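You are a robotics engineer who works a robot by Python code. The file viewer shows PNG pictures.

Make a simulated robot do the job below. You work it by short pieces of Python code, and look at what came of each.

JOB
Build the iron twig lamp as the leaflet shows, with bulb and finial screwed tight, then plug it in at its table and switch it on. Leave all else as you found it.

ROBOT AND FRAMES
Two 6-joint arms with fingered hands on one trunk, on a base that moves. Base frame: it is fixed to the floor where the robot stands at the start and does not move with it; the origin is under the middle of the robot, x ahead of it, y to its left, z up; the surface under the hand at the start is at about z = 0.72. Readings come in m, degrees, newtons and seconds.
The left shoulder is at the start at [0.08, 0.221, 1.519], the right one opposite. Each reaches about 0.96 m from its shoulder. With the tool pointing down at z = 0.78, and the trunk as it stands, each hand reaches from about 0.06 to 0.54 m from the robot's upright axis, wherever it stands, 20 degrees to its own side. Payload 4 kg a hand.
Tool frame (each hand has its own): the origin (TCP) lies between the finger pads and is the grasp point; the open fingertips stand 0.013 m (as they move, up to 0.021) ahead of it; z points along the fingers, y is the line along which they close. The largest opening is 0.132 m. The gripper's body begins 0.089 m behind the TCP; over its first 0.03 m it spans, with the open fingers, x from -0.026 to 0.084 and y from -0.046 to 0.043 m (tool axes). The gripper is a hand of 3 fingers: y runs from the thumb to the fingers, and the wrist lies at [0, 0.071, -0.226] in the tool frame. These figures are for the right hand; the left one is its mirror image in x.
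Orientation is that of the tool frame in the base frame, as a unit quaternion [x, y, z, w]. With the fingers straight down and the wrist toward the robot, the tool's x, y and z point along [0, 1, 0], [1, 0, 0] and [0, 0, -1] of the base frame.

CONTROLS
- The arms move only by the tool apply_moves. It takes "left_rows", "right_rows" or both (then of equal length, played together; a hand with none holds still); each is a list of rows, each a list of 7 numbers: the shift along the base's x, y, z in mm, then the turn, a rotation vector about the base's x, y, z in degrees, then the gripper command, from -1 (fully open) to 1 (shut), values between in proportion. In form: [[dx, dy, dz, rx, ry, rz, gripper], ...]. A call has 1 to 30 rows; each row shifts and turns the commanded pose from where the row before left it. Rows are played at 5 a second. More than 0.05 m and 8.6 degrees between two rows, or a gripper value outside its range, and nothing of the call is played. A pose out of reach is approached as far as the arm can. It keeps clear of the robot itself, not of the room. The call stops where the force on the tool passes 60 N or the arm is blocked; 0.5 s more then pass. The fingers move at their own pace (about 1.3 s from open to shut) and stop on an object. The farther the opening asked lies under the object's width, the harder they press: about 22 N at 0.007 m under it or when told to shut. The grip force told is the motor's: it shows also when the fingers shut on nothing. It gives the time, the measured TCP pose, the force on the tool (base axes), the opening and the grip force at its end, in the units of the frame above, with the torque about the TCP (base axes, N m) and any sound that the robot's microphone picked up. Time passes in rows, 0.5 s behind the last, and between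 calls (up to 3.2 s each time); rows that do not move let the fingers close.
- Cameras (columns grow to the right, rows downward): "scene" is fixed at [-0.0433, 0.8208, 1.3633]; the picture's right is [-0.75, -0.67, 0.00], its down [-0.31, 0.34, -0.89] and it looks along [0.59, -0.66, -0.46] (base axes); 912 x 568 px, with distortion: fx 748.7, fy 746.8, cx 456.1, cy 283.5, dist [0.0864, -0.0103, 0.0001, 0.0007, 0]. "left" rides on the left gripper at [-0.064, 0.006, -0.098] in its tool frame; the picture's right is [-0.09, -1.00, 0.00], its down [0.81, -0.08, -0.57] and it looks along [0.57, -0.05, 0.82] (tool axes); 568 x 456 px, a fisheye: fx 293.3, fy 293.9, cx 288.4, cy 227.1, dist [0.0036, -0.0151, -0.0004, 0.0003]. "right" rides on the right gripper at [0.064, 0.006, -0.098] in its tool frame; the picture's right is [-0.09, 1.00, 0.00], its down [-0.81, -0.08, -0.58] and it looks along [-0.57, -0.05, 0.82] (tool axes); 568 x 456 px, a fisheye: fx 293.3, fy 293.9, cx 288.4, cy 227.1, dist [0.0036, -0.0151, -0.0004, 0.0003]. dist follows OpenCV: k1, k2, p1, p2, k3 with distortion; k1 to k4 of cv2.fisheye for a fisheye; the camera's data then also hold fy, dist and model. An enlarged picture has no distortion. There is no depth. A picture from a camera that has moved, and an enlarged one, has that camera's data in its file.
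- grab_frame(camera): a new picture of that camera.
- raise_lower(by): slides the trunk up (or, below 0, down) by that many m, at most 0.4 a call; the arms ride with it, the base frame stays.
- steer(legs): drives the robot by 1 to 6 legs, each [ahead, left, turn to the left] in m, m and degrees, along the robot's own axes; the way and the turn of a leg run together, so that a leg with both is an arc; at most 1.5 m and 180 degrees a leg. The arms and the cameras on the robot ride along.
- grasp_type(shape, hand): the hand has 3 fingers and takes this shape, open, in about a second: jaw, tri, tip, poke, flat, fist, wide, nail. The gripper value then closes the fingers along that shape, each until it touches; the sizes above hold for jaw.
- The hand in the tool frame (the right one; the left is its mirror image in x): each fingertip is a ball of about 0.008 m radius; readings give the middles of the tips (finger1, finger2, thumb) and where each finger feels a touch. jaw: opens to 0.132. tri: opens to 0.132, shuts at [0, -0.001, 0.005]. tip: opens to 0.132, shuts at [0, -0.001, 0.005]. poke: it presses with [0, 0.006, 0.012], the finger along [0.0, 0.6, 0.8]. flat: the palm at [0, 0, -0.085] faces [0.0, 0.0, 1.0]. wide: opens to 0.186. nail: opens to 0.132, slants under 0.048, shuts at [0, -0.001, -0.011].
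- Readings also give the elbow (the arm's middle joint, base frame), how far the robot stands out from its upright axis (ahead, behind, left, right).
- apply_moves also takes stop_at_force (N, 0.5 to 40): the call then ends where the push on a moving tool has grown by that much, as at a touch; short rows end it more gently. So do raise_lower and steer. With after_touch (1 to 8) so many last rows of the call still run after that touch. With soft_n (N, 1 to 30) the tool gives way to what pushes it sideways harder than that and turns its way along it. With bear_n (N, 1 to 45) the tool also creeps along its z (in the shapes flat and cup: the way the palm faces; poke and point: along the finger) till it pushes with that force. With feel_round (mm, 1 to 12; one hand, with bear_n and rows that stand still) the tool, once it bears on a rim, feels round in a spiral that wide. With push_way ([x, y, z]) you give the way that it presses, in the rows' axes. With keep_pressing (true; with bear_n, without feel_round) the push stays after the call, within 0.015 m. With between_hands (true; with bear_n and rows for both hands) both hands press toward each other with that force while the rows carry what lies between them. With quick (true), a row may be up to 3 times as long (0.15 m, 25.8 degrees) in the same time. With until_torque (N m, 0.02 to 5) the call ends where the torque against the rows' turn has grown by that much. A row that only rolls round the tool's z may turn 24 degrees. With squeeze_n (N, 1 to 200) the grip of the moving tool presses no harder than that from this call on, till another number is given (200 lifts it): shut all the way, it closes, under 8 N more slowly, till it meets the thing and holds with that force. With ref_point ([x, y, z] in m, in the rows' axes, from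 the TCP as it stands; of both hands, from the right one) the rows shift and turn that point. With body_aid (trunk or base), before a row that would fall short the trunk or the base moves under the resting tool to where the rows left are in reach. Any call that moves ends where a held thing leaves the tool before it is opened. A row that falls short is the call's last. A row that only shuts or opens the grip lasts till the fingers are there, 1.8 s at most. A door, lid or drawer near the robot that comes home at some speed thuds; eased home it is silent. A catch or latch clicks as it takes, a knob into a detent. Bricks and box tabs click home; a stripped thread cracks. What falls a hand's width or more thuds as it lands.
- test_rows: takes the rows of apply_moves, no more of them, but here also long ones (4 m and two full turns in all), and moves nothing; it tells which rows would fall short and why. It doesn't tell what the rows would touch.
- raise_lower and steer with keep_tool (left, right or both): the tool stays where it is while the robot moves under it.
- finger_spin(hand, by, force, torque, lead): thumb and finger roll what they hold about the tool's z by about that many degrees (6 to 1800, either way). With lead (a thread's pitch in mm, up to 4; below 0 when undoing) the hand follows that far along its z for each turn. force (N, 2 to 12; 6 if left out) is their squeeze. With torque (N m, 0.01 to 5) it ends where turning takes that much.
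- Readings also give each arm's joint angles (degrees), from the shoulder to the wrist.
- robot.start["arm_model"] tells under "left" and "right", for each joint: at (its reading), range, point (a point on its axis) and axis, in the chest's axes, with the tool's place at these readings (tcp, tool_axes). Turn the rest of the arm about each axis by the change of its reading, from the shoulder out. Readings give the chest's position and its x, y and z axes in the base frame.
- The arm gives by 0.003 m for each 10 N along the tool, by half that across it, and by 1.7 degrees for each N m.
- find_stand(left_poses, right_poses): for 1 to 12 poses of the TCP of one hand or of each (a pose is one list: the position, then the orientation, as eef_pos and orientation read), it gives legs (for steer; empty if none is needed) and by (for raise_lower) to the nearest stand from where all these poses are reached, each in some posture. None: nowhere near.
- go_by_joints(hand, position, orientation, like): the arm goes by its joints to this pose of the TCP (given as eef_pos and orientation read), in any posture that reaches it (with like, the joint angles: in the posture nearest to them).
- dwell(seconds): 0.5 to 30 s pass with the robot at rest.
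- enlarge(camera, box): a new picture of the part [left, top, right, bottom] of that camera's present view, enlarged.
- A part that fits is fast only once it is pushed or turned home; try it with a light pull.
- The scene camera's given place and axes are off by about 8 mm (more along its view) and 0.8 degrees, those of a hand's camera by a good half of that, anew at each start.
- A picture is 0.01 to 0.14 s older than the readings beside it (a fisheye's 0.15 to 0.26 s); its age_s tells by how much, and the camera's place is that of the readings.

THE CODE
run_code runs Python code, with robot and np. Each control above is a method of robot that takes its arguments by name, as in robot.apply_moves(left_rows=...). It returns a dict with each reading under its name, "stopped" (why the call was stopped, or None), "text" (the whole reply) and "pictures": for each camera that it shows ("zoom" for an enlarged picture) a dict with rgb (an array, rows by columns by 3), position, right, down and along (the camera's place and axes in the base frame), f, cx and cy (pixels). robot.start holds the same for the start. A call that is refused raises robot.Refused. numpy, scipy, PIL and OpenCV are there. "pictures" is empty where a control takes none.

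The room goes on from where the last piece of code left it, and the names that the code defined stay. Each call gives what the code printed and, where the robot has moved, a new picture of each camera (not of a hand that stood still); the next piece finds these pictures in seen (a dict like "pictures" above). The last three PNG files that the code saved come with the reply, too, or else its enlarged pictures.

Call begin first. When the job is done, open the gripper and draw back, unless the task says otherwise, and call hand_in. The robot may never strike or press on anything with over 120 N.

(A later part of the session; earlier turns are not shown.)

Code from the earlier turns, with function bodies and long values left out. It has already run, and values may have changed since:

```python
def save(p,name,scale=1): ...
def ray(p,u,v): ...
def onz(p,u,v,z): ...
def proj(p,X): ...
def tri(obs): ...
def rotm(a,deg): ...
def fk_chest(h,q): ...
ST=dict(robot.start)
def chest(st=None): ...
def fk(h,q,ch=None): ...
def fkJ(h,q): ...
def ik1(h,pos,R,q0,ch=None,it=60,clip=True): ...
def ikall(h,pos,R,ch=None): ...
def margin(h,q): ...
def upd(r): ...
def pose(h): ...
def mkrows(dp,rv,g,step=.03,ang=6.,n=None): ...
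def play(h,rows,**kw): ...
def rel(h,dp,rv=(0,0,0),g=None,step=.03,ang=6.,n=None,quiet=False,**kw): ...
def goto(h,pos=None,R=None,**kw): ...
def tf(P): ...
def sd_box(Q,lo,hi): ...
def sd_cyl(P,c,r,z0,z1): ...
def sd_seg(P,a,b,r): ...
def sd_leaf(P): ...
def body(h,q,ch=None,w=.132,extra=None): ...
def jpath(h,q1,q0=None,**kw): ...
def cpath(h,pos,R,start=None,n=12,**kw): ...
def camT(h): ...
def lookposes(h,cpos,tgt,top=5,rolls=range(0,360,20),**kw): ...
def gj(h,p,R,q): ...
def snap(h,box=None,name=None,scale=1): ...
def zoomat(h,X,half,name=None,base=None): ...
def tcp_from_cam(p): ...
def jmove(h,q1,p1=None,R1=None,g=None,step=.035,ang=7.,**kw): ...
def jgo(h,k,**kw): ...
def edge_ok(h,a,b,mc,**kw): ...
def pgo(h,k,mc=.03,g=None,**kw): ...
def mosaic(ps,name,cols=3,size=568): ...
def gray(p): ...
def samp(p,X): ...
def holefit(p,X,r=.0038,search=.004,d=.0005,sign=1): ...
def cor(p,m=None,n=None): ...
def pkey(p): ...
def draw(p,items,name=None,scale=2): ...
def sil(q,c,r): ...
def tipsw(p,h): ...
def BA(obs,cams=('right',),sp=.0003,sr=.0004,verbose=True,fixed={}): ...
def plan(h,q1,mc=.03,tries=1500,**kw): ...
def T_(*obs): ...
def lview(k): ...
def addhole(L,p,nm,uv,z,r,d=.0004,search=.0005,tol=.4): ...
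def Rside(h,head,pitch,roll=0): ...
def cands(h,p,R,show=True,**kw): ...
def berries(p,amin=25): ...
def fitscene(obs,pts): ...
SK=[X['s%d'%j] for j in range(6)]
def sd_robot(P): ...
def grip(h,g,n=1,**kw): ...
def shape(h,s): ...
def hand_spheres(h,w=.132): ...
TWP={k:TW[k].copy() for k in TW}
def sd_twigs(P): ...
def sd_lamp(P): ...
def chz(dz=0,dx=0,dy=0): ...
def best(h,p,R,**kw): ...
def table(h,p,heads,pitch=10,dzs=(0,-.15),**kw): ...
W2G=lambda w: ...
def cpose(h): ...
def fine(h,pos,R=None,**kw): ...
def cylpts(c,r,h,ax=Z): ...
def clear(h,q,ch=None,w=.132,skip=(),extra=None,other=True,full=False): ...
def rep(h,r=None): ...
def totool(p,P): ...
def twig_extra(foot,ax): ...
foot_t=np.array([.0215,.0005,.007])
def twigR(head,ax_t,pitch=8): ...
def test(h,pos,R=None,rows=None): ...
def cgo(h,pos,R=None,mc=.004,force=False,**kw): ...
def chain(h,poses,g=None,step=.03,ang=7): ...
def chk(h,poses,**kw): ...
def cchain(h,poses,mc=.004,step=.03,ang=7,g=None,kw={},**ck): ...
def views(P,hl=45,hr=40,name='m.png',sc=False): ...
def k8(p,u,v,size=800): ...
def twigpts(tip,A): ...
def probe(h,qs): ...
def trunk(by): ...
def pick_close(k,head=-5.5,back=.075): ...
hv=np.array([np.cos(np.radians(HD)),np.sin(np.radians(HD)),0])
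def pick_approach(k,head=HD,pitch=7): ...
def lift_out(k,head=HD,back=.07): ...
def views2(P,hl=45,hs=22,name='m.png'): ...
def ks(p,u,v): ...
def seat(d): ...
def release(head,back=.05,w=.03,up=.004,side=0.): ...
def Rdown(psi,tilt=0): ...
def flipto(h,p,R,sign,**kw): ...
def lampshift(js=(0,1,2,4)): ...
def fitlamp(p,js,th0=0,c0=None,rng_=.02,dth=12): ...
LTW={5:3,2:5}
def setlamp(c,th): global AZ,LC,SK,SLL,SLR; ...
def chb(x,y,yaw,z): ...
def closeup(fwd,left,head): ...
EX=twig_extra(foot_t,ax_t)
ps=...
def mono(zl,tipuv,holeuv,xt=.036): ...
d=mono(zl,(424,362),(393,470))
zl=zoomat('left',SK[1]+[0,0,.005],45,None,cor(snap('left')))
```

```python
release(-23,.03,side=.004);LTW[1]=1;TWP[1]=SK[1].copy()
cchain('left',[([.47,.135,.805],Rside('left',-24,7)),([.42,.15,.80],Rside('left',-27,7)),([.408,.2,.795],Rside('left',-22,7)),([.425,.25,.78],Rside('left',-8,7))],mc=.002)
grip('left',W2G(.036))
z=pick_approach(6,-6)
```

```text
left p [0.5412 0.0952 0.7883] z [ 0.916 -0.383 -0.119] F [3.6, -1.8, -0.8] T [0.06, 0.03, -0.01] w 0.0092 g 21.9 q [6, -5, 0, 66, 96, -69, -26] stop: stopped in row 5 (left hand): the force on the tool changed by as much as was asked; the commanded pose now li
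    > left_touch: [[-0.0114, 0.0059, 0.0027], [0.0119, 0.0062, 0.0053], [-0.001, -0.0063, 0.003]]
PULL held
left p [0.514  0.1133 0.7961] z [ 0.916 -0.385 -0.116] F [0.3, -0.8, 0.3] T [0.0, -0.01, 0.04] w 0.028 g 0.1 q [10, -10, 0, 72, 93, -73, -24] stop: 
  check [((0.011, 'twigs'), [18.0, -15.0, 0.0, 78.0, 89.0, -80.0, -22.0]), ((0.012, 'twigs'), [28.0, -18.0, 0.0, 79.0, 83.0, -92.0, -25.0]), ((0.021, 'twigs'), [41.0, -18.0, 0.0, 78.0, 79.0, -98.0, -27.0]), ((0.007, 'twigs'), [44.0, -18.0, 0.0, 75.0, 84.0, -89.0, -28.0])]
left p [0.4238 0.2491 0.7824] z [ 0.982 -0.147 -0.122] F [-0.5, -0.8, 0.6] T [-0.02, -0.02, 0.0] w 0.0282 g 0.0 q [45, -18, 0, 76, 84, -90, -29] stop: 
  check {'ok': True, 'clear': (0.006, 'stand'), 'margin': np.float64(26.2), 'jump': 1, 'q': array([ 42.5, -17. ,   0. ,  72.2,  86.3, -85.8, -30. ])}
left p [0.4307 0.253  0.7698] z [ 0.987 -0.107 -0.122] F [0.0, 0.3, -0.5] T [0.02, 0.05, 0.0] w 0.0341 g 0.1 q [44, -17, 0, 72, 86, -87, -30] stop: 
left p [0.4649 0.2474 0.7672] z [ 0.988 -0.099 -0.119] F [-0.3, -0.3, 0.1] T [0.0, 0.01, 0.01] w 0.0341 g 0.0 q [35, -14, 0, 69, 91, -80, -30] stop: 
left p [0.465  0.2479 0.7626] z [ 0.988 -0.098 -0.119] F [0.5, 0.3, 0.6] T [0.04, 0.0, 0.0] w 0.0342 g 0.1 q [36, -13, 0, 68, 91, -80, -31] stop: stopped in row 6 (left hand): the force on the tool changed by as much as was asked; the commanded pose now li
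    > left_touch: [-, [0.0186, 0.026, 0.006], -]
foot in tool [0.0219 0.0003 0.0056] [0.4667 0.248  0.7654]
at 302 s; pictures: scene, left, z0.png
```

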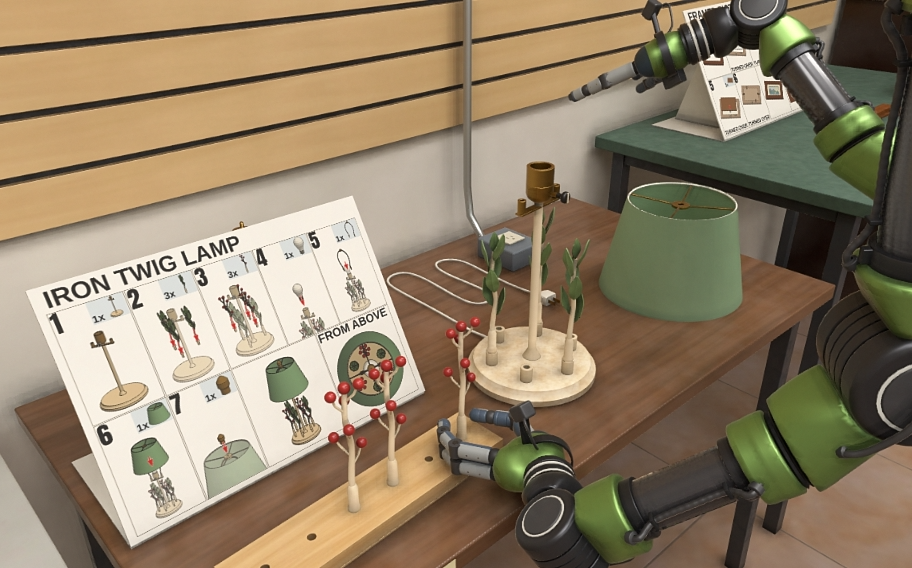

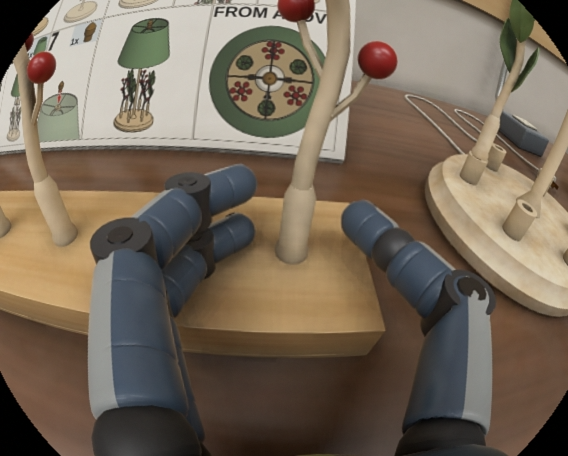

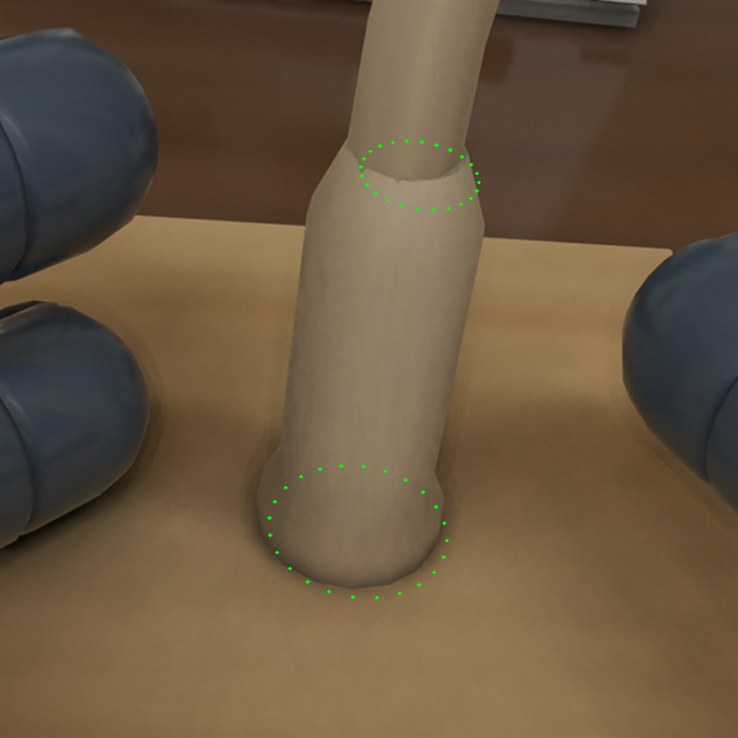

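```python
closeup(-.0018,.0005,-6)
ax_t=lift_out(6,-6)
```

```text
left p [0.463  0.2489 0.7648] z [ 0.988 -0.099 -0.119] F [0.0, 0.3, 1.1] T [-0.01, -0.01, -0.03] w 0.0093 g 11.2 q [36, -13, 0, 68, 91, -80, -31] stop: 
    > left_touch: [[-0.0105, 0.0074, 0.0031], [0.0117, 0.007, 0.0036], [-0.0008, -0.0051, 0.0031]]
[[-0.0105, 0.0074, 0.0031], [0.0117, 0.007, 0.0036], [-0.0008, -0.0051, 0.0031]]
left p [0.4638 0.2498 0.7712] z [ 0.988 -0.099 -0.119] F [0.2, -0.2, -0.8] T [0.03, -0.02, 0.01] w 0.0093 g 11.1 q [36, -14, 0, 70, 90, -80, -29] stop: 
    > left_touch: [[-0.0099, 0.0068, 0.0027], [0.0124, 0.0065, 0.0034], [0.0002, -0.005, 0.0034]]
left p [0.4651 0.249  0.7829] z [ 0.988 -0.099 -0.119] F [0.5, -0.1, 0.2] T [0.04, 0.0, -0.01] w 0.0093 g 11.1 q [36, -16, 0, 74, 90, -80, -27] stop: 
    > left_touch: [[-0.0093, 0.0069, 0.0026], [0.0123, 0.007, 0.0044], [-0.0004, -0.0051, 0.0035]]
left p [0.4637 0.2489 0.7985] z [ 0.988 -0.099 -0.119] F [-0.7, 0.6, -0.7] T [0.02, -0.03, 0.02] w 0.0093 g 10.4 q [36, -17, 0, 78, 89, -81, -24] stop: 
    > left_touch: [[-0.0102, 0.0075, 0.0027], [0.0105, 0.0072, 0.0043], [-0.0004, -0.0048, 0.0034]]
at 310 s; pictures: scene, left, m.png
```

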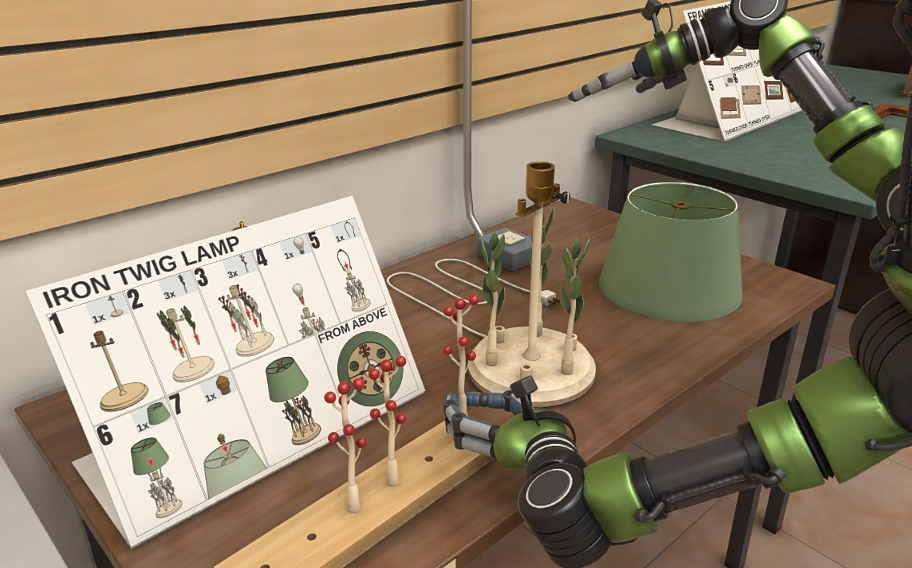

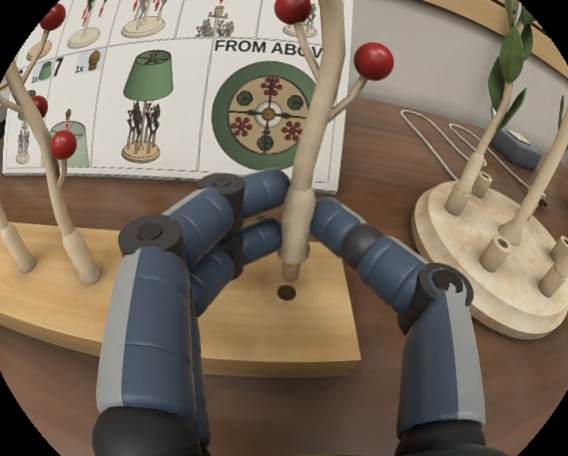

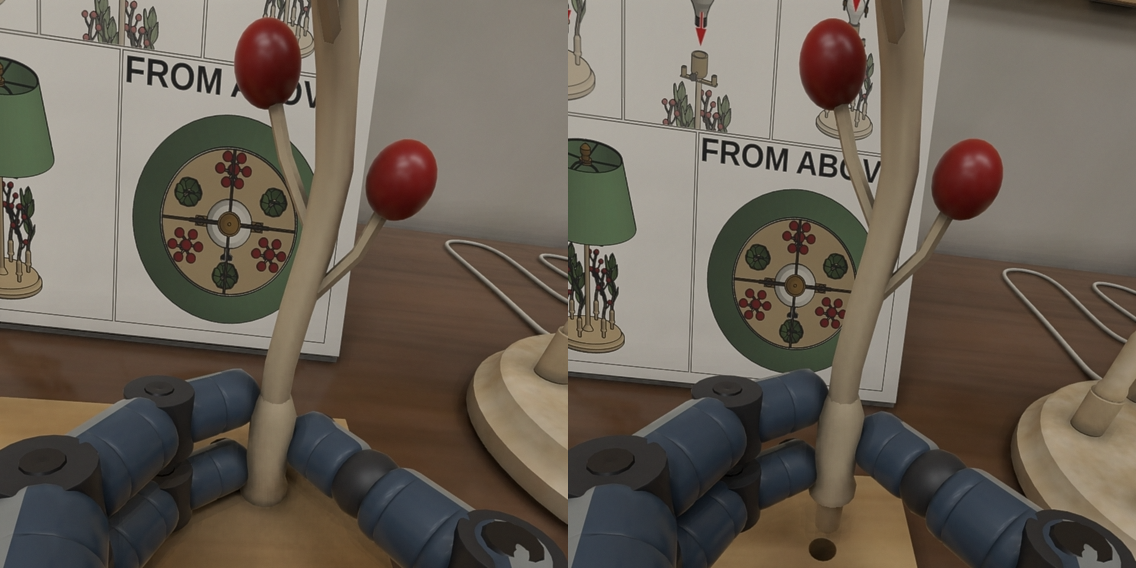

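```python
EX=twig_extra(foot_t,ax_t)
R2=twigR(-30,ax_t);p2=SK[2]+[0,0,.028]-R2@foot_t
cchain('left',[([.445,.2,.815],twigR(-22,ax_t)),([.45,.135,.82],R2),(p2,R2)],extra=EX,mc=.002,step=.02)
def lookpin(j,dz=.012):
    zl=zoomat('left',SK[j]+[0,0,dz],45,None,cor(snap('left')));mosaic([zl],'m.png',1,800);return zl
zl=lookpin(2)
```

```text
check [((0.015, 'stand'), [35.0, -16.0, 0.0, 80.0, 82.0, -94.0, -21.0]), ((0.033, 'stand'), [22.0, -16.0, 0.0, 81.0, 84.0, -90.0, -20.0]), ((0.003, 'twigs'), [12.0, -13.0, 0.0, 79.0, 89.0, -80.0, -19.0])]
left p [0.4798 0.0978 0.8213] z [ 0.858 -0.5   -0.12 ] F [0.0, -0.5, -0.2] T [-0.02, -0.06, 0.03] w 0.0086 g 10.6 q [12, -14, 0, 80, 88, -81, -19] stop: 
    > left_touch: [[-0.01, 0.0067, 0.0026], [0.0112, 0.0058, 0.004], [-0.0002, -0.0056, 0.0026]]
at 313 s; pictures: scene, left, m.png
```

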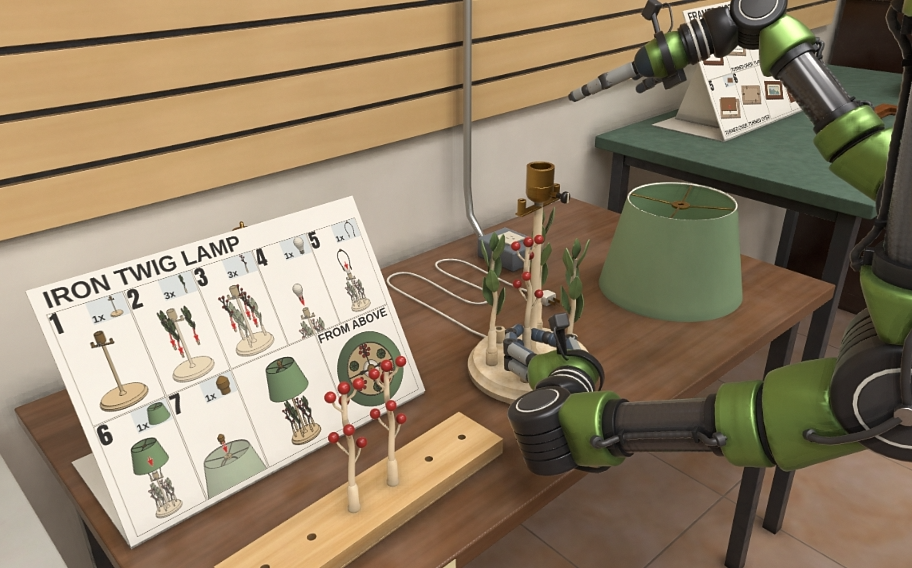

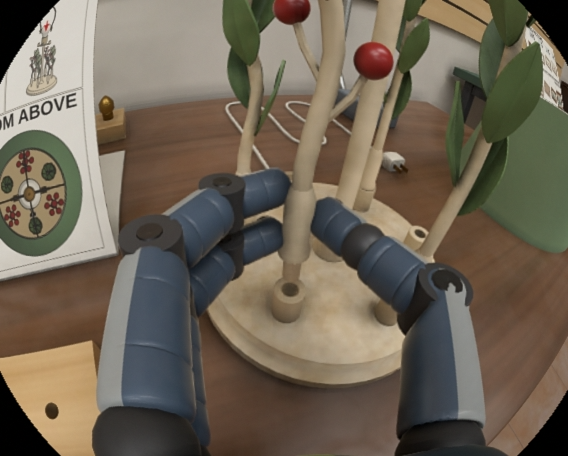

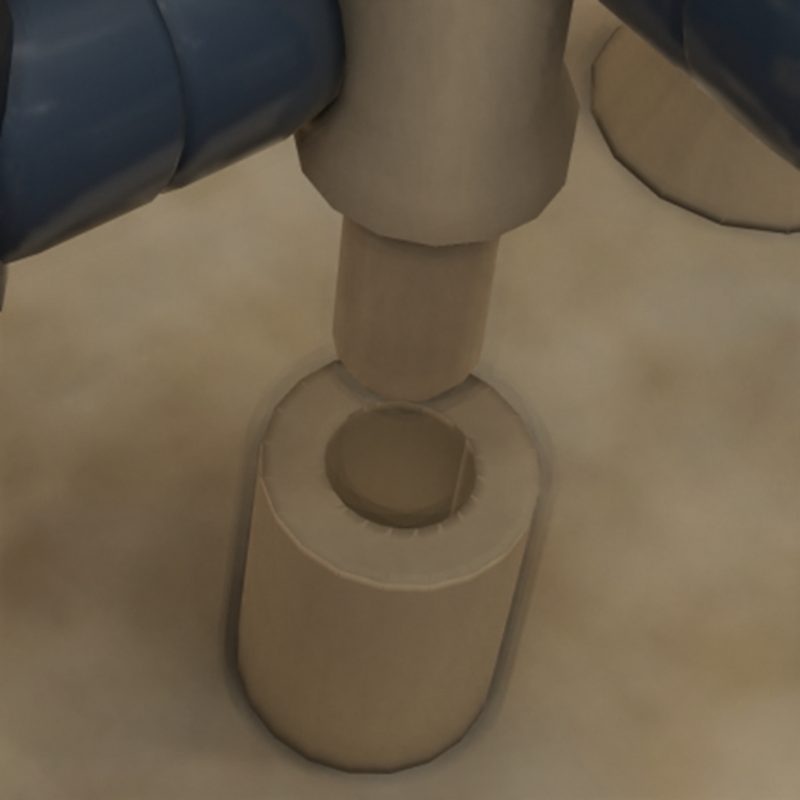

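```python
d=mono(zl,(408,331),(401,466))
rel('left',[d[0],d[1],d[2]+.007],stop_at_force=3)
zl=lookpin(2,.01)
```

```text
tip_t [ 0.036  -0.0003  0.0079] hole [0.4839 0.0923 0.7681] d [  1.6427  -2.6471 -16.6244]
left p [0.4815 0.0946 0.8095] z [ 0.858 -0.5   -0.116] F [0.4, 0.4, -0.5] T [0.0, 0.01, 0.01] w 0.0086 g 10.8 q [11, -13, 0, 77, 89, -80, -21] stop: 
    > left_touch: [[-0.0099, 0.0073, 0.0034], [0.0108, 0.0063, 0.0039], [-0.0006, -0.0059, 0.0031]]
at 313 s; pictures: scene, left, m.png
```

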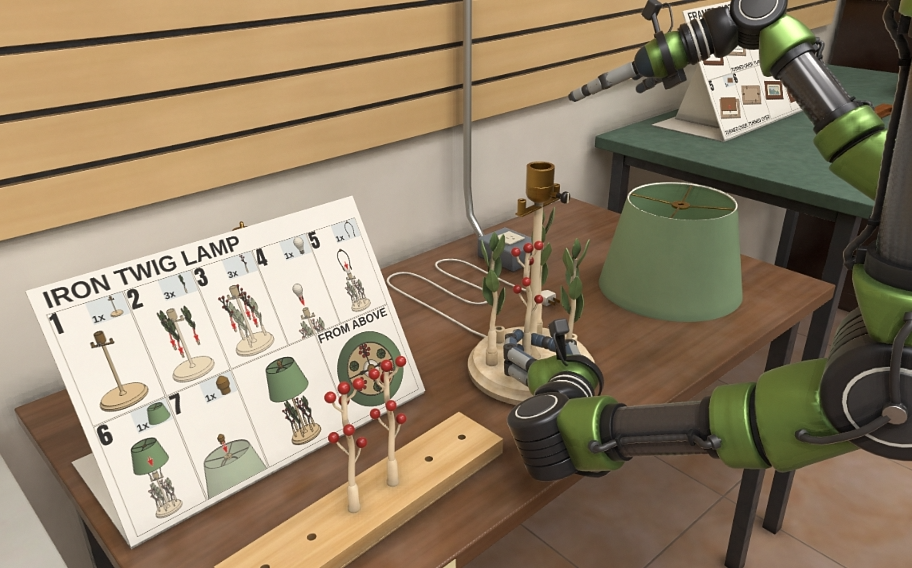

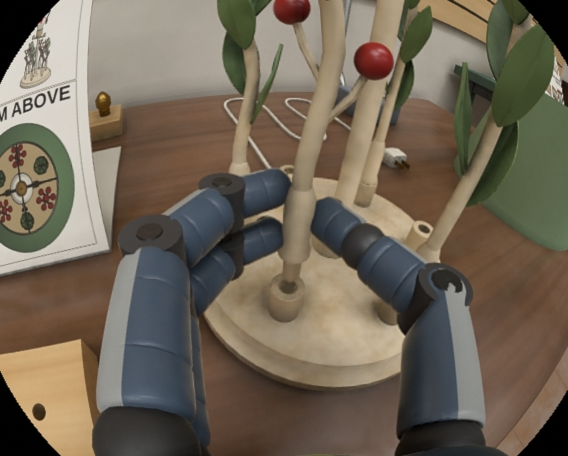

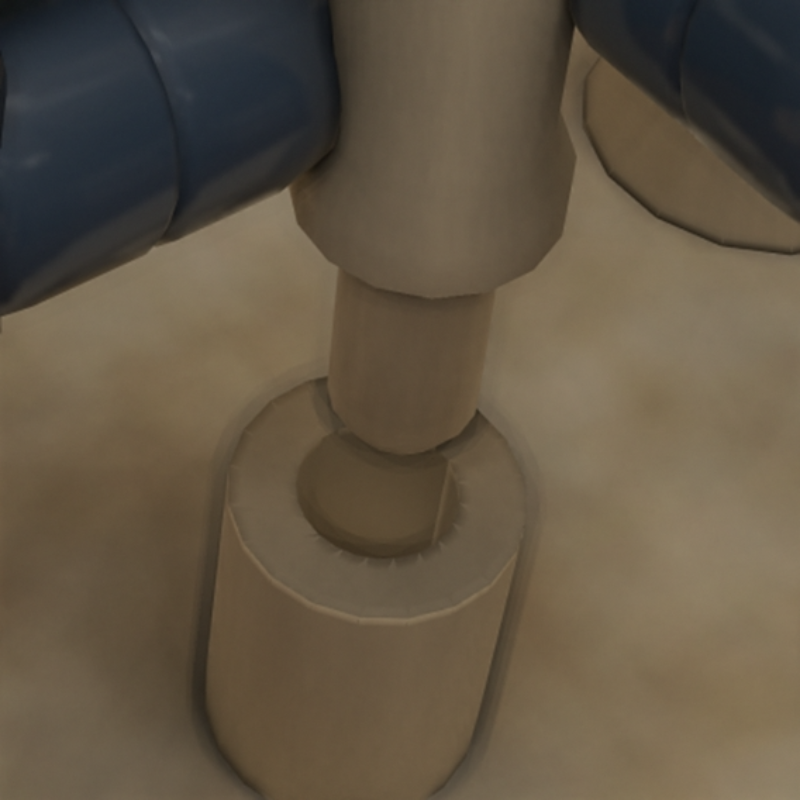

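```python
d=mono(zl,(404,385),(378,492));print(SK[2])
r=seat(d)
zl=lookpin(2,.005)
```

```text
tip_t [ 0.036  -0.0003  0.0079] hole [0.4824 0.0949 0.7681] d [-2.3294  2.2671 -5.8729]
[0.482  0.095  0.7681]
left p [0.4772 0.0977 0.7902] z [ 0.858 -0.5   -0.12 ] F [0.1, -0.5, -0.8] T [-0.03, -0.03, 0.02] w 0.0085 g 10.9 q [12, -11, 0, 72, 89, -81, -24] stop: 
    > left_touch: [[-0.0101, 0.007, 0.0035], [0.0111, 0.0053, 0.0039], [0.0003, -0.0057, 0.0032]]
left p [0.4793 0.0947 0.7889] z [ 0.857 -0.501 -0.12 ] F [-0.3, -2.2, 4.1] T [0.04, 0.02, -0.02] w 0.0087 g 21.6 q [12, -11, 0, 71, 90, -81, -25] stop: stopped in row 9 (left hand): the force on the tool changed by as much as was asked; the commanded pose now li
    > left_touch: [[-0.0114, 0.006, 0.0014], [0.0118, 0.0061, 0.0031], [0.0007, -0.006, 0.0039]]
    > heard: snap
at 319 s; pictures: scene, left, m.png
```

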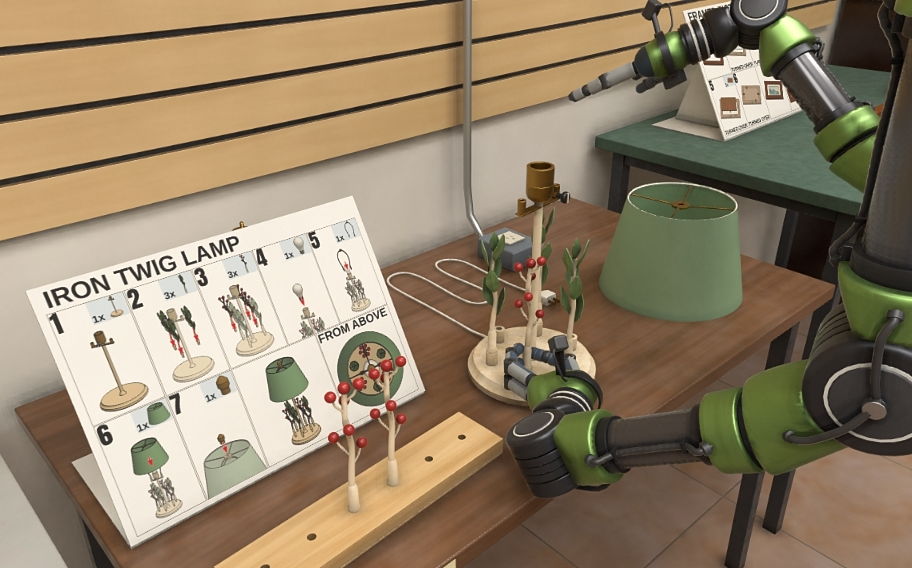

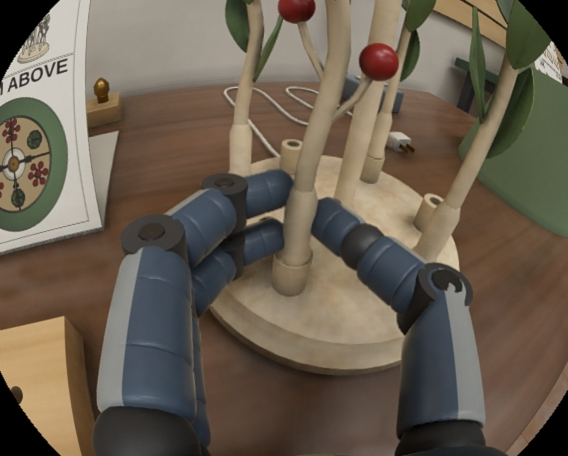

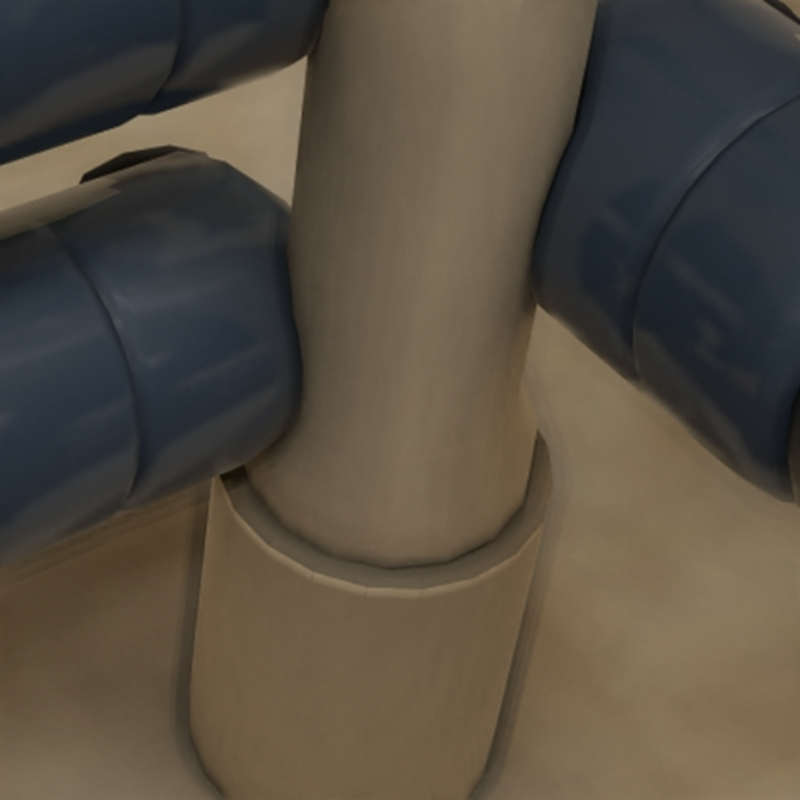

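```python
release(-30,.045);LTW[6]=2;TWP[6]=SK[2].copy()
cchain('left',[([.425,.2,.80],Rside('left',-24,7)),([.425,.36,.785],Rside('left',-3,7))],mc=.002)
grip('left',W2G(.036))
z=pick_approach(4,-3)
```

```text
left p [0.4791 0.0946 0.7893] z [ 0.858 -0.499 -0.12 ] F [2.7, -0.7, -1.4] T [0.09, 0.02, 0.01] w 0.0087 g 22.3 q [12, -11, 0, 71, 89, -80, -25] stop: stopped in row 6 (left hand): the force on the tool changed by as much as was asked; the commanded pose now li
    > left_touch: [[-0.01, 0.0062, 0.0022], [0.0114, 0.007, 0.0039], [-0.0007, -0.0058, 0.003]]
PULL held
left p [0.4375 0.1199 0.7964] z [ 0.858 -0.499 -0.119] F [0.4, 1.0, -0.3] T [0.01, 0.01, 0.01] w 0.0306 g 0.1 q [20, -16, 0, 77, 86, -88, -25] stop: 
  check [((0.028, 'twigs'), [38.0, -16.0, 0.0, 77.0, 79.0, -98.0, -25.0]), ((0.008, 'twigs'), [60.0, -9.0, 0.0, 68.0, 78.0, -99.0, -27.0])]
left p [0.4251 0.3587 0.7851] z [ 0.991 -0.052 -0.12 ] F [-0.5, 0.1, -0.9] T [-0.01, 0.03, -0.02] w 0.0306 g 0.1 q [60, -9, 0, 69, 78, -99, -28] stop: 
  check {'ok': True, 'clear': (0.009, 'stand'), 'margin': np.float64(16.7), 'jump': 1, 'q': array([ 58.8,  -5.5,   0. ,  62.1,  78.8, -96.9, -30. ])}
left p [0.4341 0.3672 0.7691] z [ 0.991 -0.052 -0.12 ] F [0.1, -0.1, 0.0] T [-0.02, 0.02, -0.01] w 0.0371 g 0.0 q [60, -6, 0, 63, 79, -98, -30] stop: 
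left p [0.4703 0.3664 0.765 ] z [ 0.991 -0.052 -0.12 ] F [0.3, 0.5, -0.5] T [0.01, 0.02, 0.01] w 0.0371 g 0.1 q [53, -2, 0, 58, 82, -92, -30] stop: 
left p [0.4712 0.365  0.7629] z [ 0.991 -0.053 -0.123] F [0.3, 0.6, 0.5] T [0.05, -0.01, 0.01] w 0.0363 g 0.1 q [53, -2, 0, 57, 82, -92, -31] stop: stopped in row 7 (left hand): the force on the tool changed by as much as was asked; the commanded pose now li
    > left_touch: [-, [0.0184, 0.026, 0.0067], -]
foot in tool [ 0.0215 -0.0003  0.0045] [0.4733 0.3642 0.7648]
at 332 s; pictures: scene, left, z0.png
```

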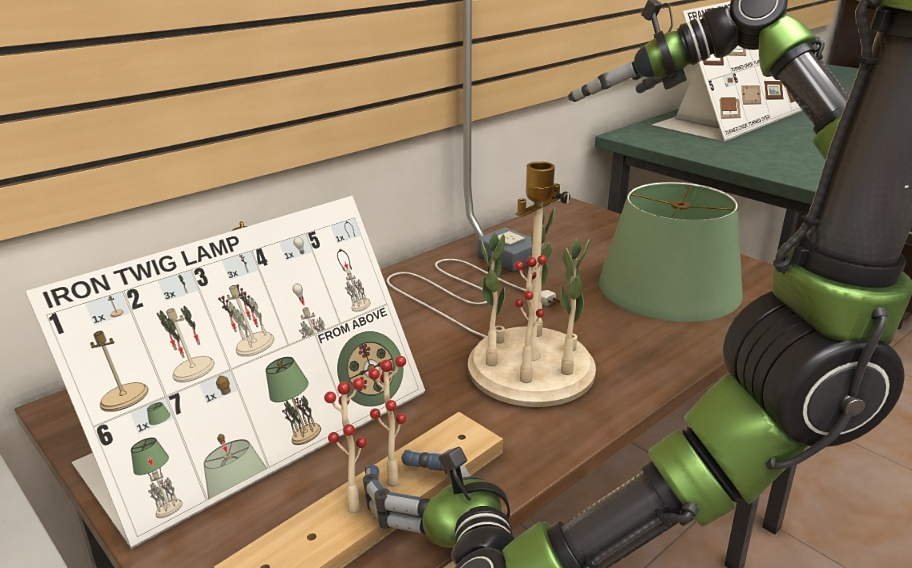

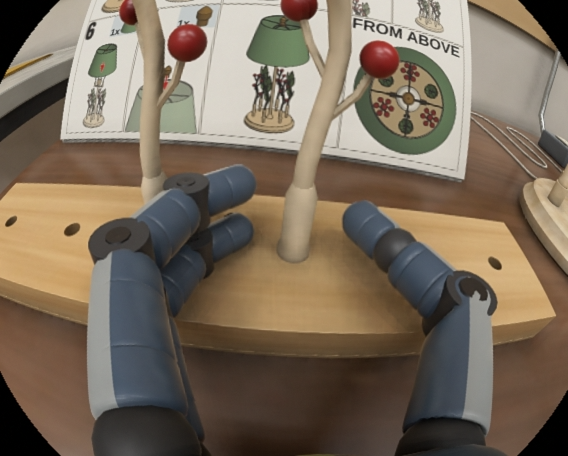

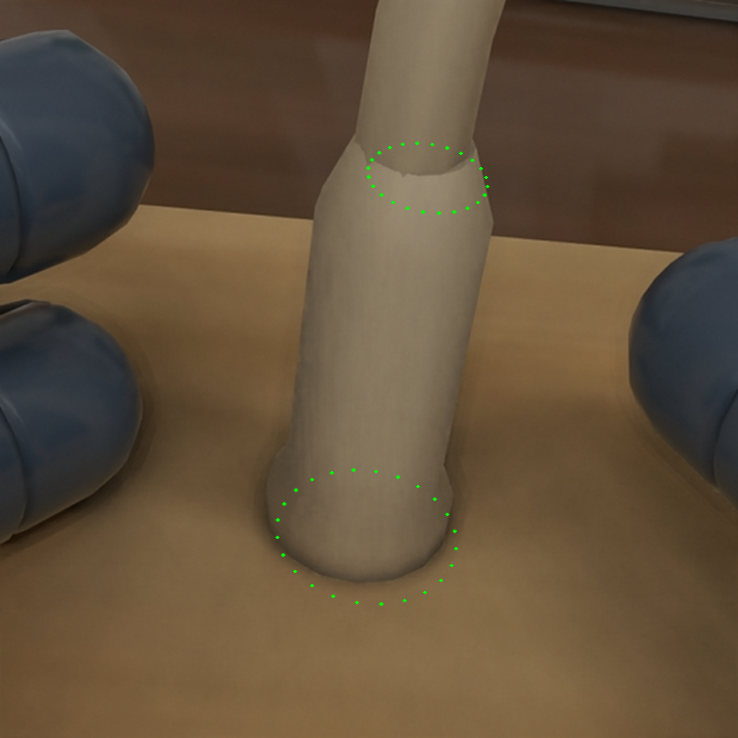

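```python
closeup(-.0016,0,-3)
ax_t=lift_out(4,-3)
EX=twig_extra(foot_t,ax_t)
rel('left',-.062*hv,step=.01,stop_at_force=4,squeeze_n=13)
def carry_to_flip():
    cchain('left',[([.405,.30,.805],twigR(-10,ax_t)),([.41,.2,.81],twigR(-27,ax_t)),([.415,.125,.82],twigR(-33,ax_t)),([.386,.05,.84],twigR(-21,ax_t)),([.376,.02,.86],twigR(-22,ax_t)),([.39,-.07,.94],twigR(-22,ax_t))],mc=0.002,extra=EX)
carry_to_flip()
```

```text
left p [0.4686 0.3652 0.7627] z [ 0.991 -0.052 -0.12 ] F [-0.5, 0.8, 1.3] T [0.0, 0.03, 0.0] w 0.009 g 7.4 q [53, -2, 0, 58, 82, -92, -31] stop: 
    > left_touch: [[-0.0111, 0.0074, 0.0034], [0.0114, 0.007, 0.0051], [-0.0005, -0.0061, 0.0024]]
[[-0.0111, 0.0074, 0.0034], [0.0114, 0.007, 0.0051], [-0.0005, -0.0061, 0.0024]]
left p [0.4696 0.364  0.7709] z [ 0.991 -0.052 -0.123] F [-0.3, -0.5, -0.7] T [-0.02, 0.0, 0.0] w 0.009 g 7.9 q [53, -4, 0, 61, 82, -92, -29] stop: 
    > left_touch: [[-0.0108, 0.007, 0.0041], [0.0108, 0.007, 0.0043], [-0.0007, -0.0058, 0.003]]
left p [0.4698 0.3637 0.7833] z [ 0.991 -0.052 -0.123] F [0.0, -0.1, -0.9] T [0.0, 0.01, -0.02] w 0.009 g 7.6 q [53, -5, 0, 65, 82, -93, -26] stop: 
    > left_touch: [[-0.0103, 0.0069, 0.0039], [0.0114, 0.0058, 0.0048], [-0.0009, -0.0054, 0.0034]]
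left p [0.4687 0.3648 0.8003] z [ 0.991 -0.052 -0.123] F [-0.4, 0.5, -0.8] T [-0.01, -0.01, -0.01] w 0.0088 g 7.7 q [53, -7, 0, 70, 82, -93, -23] stop: 
    > left_touch: [[-0.0112, 0.0052, 0.0039], [0.0107, 0.0054, 0.005], [-0.0001, -0.0064, 0.0028]]
left p [0.4078 0.3665 0.8   ] z [ 0.991 -0.052 -0.12 ] F [-0.4, 0.3, -0.1] T [-0.03, 0.0, -0.01] w 0.0081 g 9.0 q [65, -11, 0, 74, 77, -103, -26] stop: 
    > left_touch: [[-0.0109, 0.0054, 0.0046], [0.0108, 0.0055, 0.005], [0.0007, -0.0063, 0.0035]]
  check [((0.035, 'stand'), [58.0, -16.0, 0.0, 78.0, 77.0, -103.0, -25.0]), ((0.03, 'stand'), [41.0, -16.0, 0.0, 80.0, 76.0, -104.0, -24.0]), ((0.015, 'twigs'), [24.0, -19.0, 0.0, 84.0, 82.0, -95.0, -21.0]), ((0.005, 'twigs'), [-11.0, -31.0, 0.0, 95.0, 104.0, -52.0, -25.0]), ((0.007, 'twigs'), [-23.0, -33.0, 0.0, 99.0, 109.0, -42.0, -25.0]), ((0.021, 'twigs'), [-47.0, -28.0, 0.0, 111.0, 94.0, -15.0, -1.0])]
left hand would fall short: row 11, 12, 13, 14, 15, 16, 17, 18, 19, 20 (row 11: the arm would meet the robot's body; short by 0.009 m and 1.0 degrees; another posture of the arm reaches the last pose; with body_aid the robot looks for a place from which the rows are in reach)
left fingertips at the last pose, as now bent (base frame): [[0.401, -0.061, 0.952], [0.398, -0.059, 0.928], [0.389, -0.083, 0.94]]
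Traceback (most recent call last):
  File "code84", line 8, in <module>
    carry_to_flip()
    ~~~~~~~~~~~~~^^
  File "code84", line 7, in carry_to_flip
    cchain('left',[([.405,.30,.805],twigR(-10,ax_t)),([.41,.2,.81],twigR(-27,ax_t)),([.415,.125,.82],twigR(-33,ax_t)),([.386,.05,.84],twigR(-21,ax_t)),([.376,.02,.86],twigR(-22,ax_t)),([.39,-.07,.94],twigR(-22,ax_t))],mc=0.002,extra=EX)
    ~~~~~~^^^^^^^^^^^^^^^^^^^^^^^^^^^^^^^^^^^^^^^^^^^^^^^^^^^^^^^^^^^^^^^^^^^^^^^^^^^^^^^^^^^^^^^^^^^^^^^^^^^^^^^^^^^^^^^^^^^^^^^^^^^^^^^^^^^^^^^^^^^^^^^^^^^^^^^^^^^^^^^^^^^^^^^^^^^^^^^^^^^^^^^^^^^^^^^^^^^^^^^^^^^^^^^^^^^^^^^^^^^^^^^^^^
  File "code39", line 7, in cchain
    if not test(h,poses[-1][0],None,rows[:30]):raise Exception('reach')
                                               ^^^^^^^^^^^^^^^^^^^^^^^^
Exception: reach
at 344 s; pictures: scene, left, m.png
```

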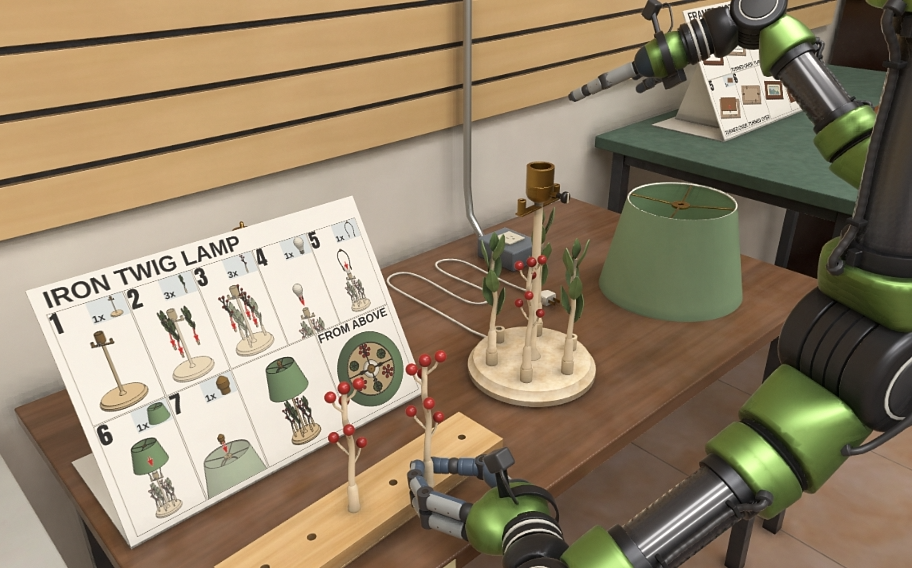

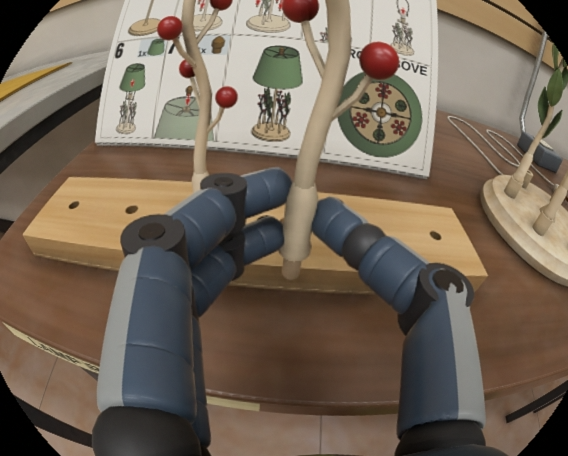

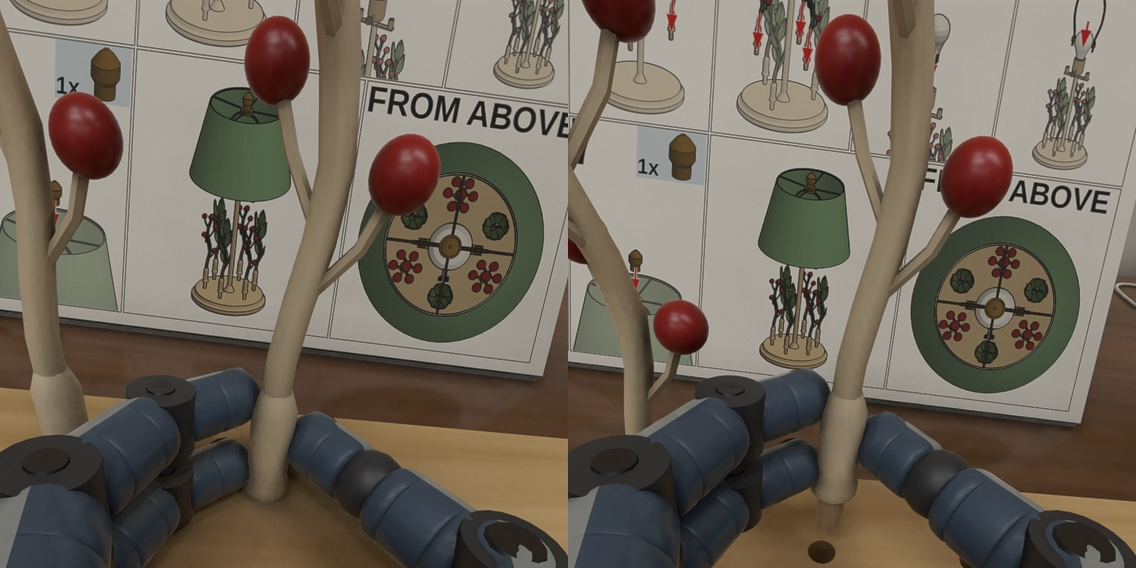

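```python
def first_ok(h,options,mc=.003,**ck):
    ck.setdefault('w',ST[h+'_width'])
    for ps in options:
        ok,out=chk(h,ps,**ck)
        if not ok or min(o[0][0] for o in out)<mc:print('  no',[o[0] for o in out]);continue
        if test(h,ps[-1][0],None,chain(h,ps)[:30]):return ps
    raise Exception('none')
def carry_to_flip():
    opts=[[([.41,.30,.805],twigR(-10,ax_t)),([.42,.2,.81],twigR(-28,ax_t)),([.412,.12,.82],twigR(h1,ax_t)),([.384,.05,.83],twigR(h2,ax_t)),([.376,.0,.85],twigR(h3,ax_t)),([.39,-.07,.94],twigR(-22,ax_t))] for h1,h2,h3 in((-38,-36,-30),(-42,-42,-35),(-36,-28,-25),(-45,-48,-42))]
    cchain('left',first_ok('left',opts,extra=EX,mc=.002),mc=0.002,extra=EX)
carry_to_flip()
flipto('left',[.40,-.08,.93],twigR(0,ax_t),1,w=.01,extra=EX)
R4=twigR(32,ax_t);p4=SK[4]+[0,0,.028]-R4@foot_t
cchain('left',[([.44,-.07,.84],twigR(28,ax_t)),(p4,R4)],extra=EX,mc=.002,step=.02)
zl,zs=views2(SK[4]+[0,0,.012])
```

```text
check [((0.031, 'stand'), [56.0, -15.0, 0.0, 78.0, 77.0, -102.0, -25.0]), ((0.026, 'stand'), [40.0, -15.0, 0.0, 79.0, 77.0, -103.0, -24.0]), ((0.016, 'twigs'), [25.0, -17.0, 0.0, 82.0, 79.0, -99.0, -22.0]), ((0.007, 'twigs'), [6.0, -25.0, 0.0, 90.0, 88.0, -81.0, -20.0]), ((0.009, 'twigs'), [-18.0, -29.0, 0.0, 96.0, 101.0, -53.0, -21.0]), ((0.03, 'twigs'), [-47.0, -28.0, 0.0, 111.0, 94.0, -15.0, -1.0])]
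left p [ 0.3906 -0.0692  0.9399] z [ 0.92  -0.371 -0.125] F [-0.5, -0.1, -0.7] T [0.0, 0.01, 0.0] w 0.0079 g 9.3 q [-47, -28, 0, 112, 93, -15, 0] stop: 
    > left_touch: [[-0.0113, 0.006, 0.0041], [0.0113, 0.0064, 0.0064], [-0.0006, -0.0057, 0.0034]]
[-67. -19.   0. 104.  92.  26.   5.] (0.053, 'self')
left p [ 0.4017 -0.081   0.9313] z [ 0.993 -0.003 -0.121] F [1.1, 0.1, -0.1] T [0.01, -0.04, -0.02] w 0.0079 g 9.0 q [-67, -19, 0, 104, 92, 27, 5] stop: 
    > left_touch: [[-0.0111, 0.0058, 0.0038], [0.0119, 0.0054, 0.0059], [0.0005, -0.0059, 0.0031]]
  check [((0.053, 'twigs'), [-68.0, 2.0, 0.0, 68.0, 83.0, 56.0, 25.0]), ((0.001, 'twigs'), [-60.0, 2.0, 0.0, 64.0, 78.0, 53.0, 31.0])]
Traceback (most recent call last):
  File "code85", line 15, in <module>
    cchain('left',[([.44,-.07,.84],twigR(28,ax_t)),(p4,R4)],extra=EX,mc=.002,step=.02)
    ~~~~~~^^^^^^^^^^^^^^^^^^^^^^^^^^^^^^^^^^^^^^^^^^^^^^^^^^^^^^^^^^^^^^^^^^^^^^^^^^^^
  File "code39", line 5, in cchain
    if not ok or min(o[0][0] for o in out)<mc:raise Exception('unsafe')
                                              ^^^^^^^^^^^^^^^^^^^^^^^^^
Exception: unsafe
at 350 s; pictures: scene, left
```

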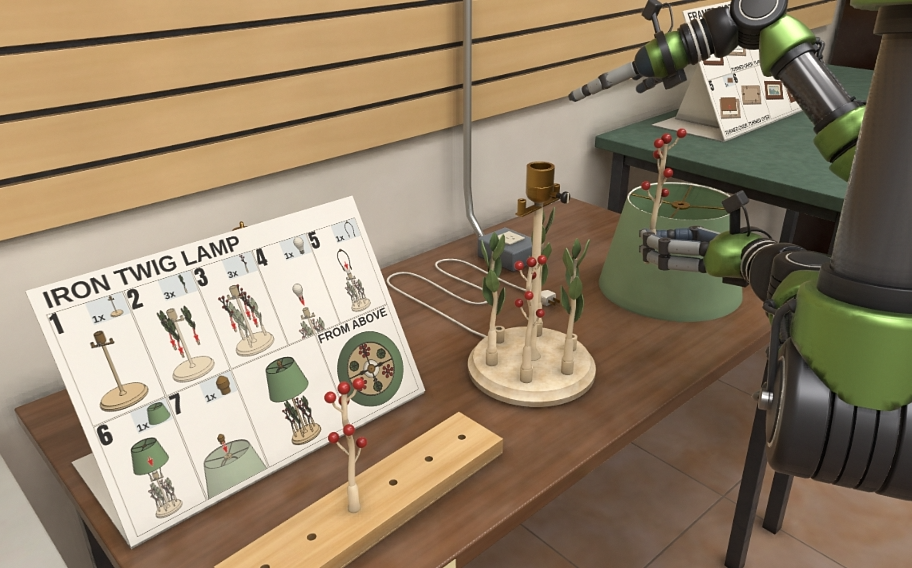

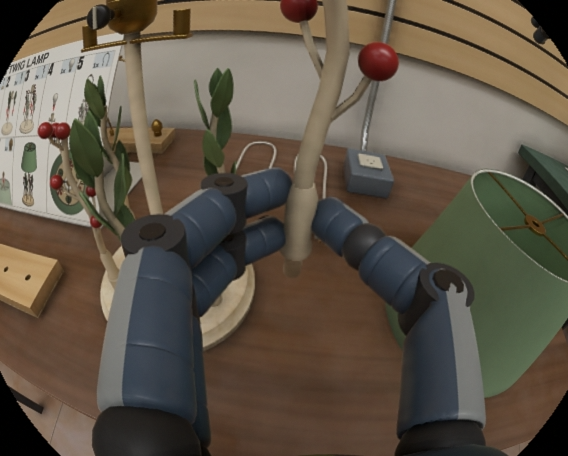

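```python
R4=twigR(40,ax_t);p4=SK[4]+[0,0,.028]-R4@foot_t
cchain('left',[([.45,-.075,.84],twigR(30,ax_t)),(p4+[-.016,-.025,.002],R4),(p4,R4)],extra=EX,mc=.002,step=.02)
zl=lookpin(4)
```

```text
check [((0.054, 'twigs'), [-67.0, 5.0, 0.0, 65.0, 83.0, 57.0, 25.0]), ((0.022, 'lamp'), [-64.0, 10.0, 0.0, 54.0, 84.0, 64.0, 30.0]), ((0.006, 'twigs'), [-61.0, 7.0, 0.0, 57.0, 82.0, 61.0, 30.0])]
left p [ 0.4748 -0.0176  0.8159] z [ 0.756  0.643 -0.127] F [-1.3, -0.3, 0.5] T [0.03, -0.02, 0.02] w 0.0083 g 9.9 q [-62, 7, 0, 58, 83, 62, 30] stop: 
    > left_touch: [[-0.011, 0.0063, 0.0032], [0.0111, 0.006, 0.0056], [-0.0003, -0.006, 0.0038]]
at 352 s; pictures: scene, left, m.png
```

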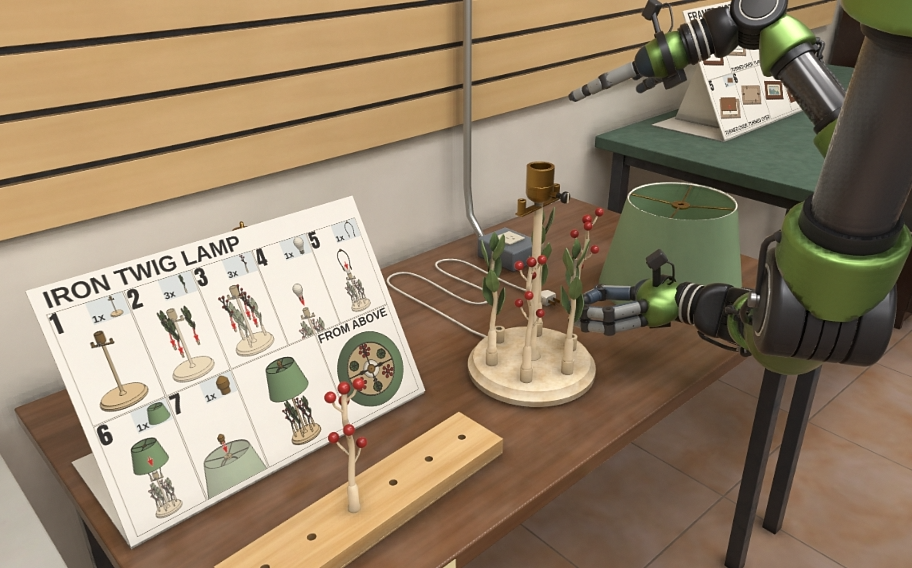

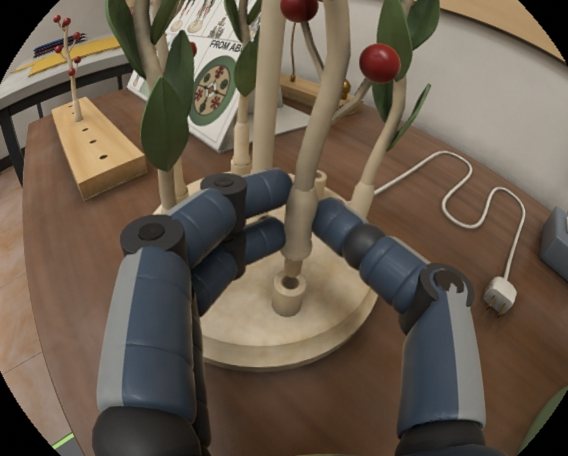

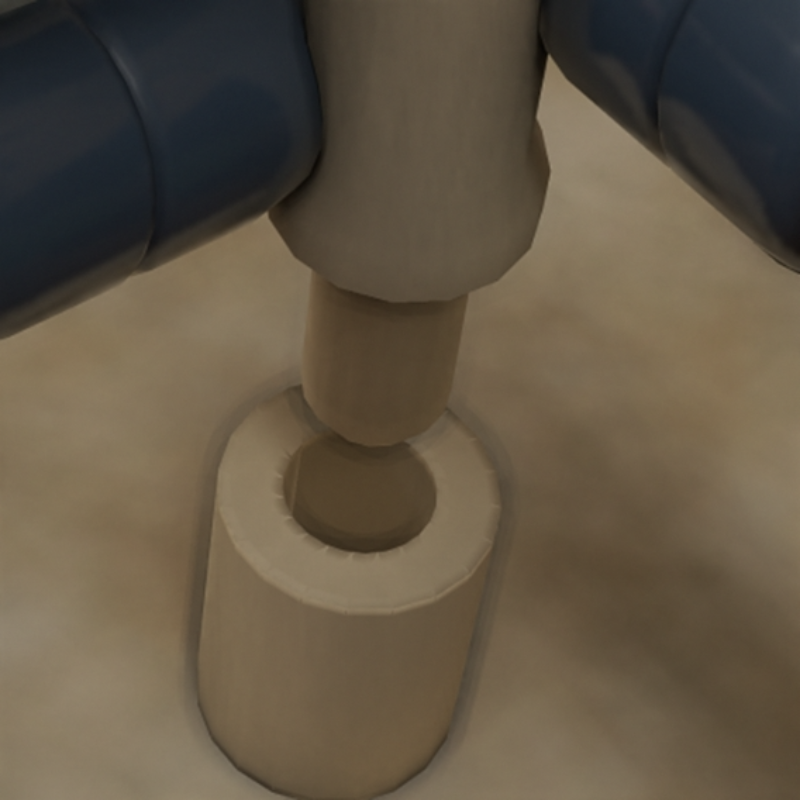

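```python
d=mono(zl,(377,376),(360,491));print(SK[4])
rel('left',[d[0],d[1],d[2]+.007],stop_at_force=3)
zl=lookpin(4,.01)
```

```text
tip_t [ 0.036  -0.0011  0.0113] hole [ 0.4822 -0.0142  0.7681] d [  0.3078  -0.0059 -11.242 ]
[ 0.4816 -0.0158  0.7681]
left p [ 0.4765 -0.019   0.8122] z [ 0.757  0.641 -0.127] F [0.6, 0.2, -1.0] T [0.01, -0.04, 0.03] w 0.0083 g 9.0 q [-61, 7, 0, 56, 82, 62, 31] stop: 
    > left_touch: [[-0.0105, 0.0057, 0.0025], [0.0101, 0.0058, 0.0058], [-0.0003, -0.006, 0.0031]]
at 353 s; pictures: scene, left, m.png
```

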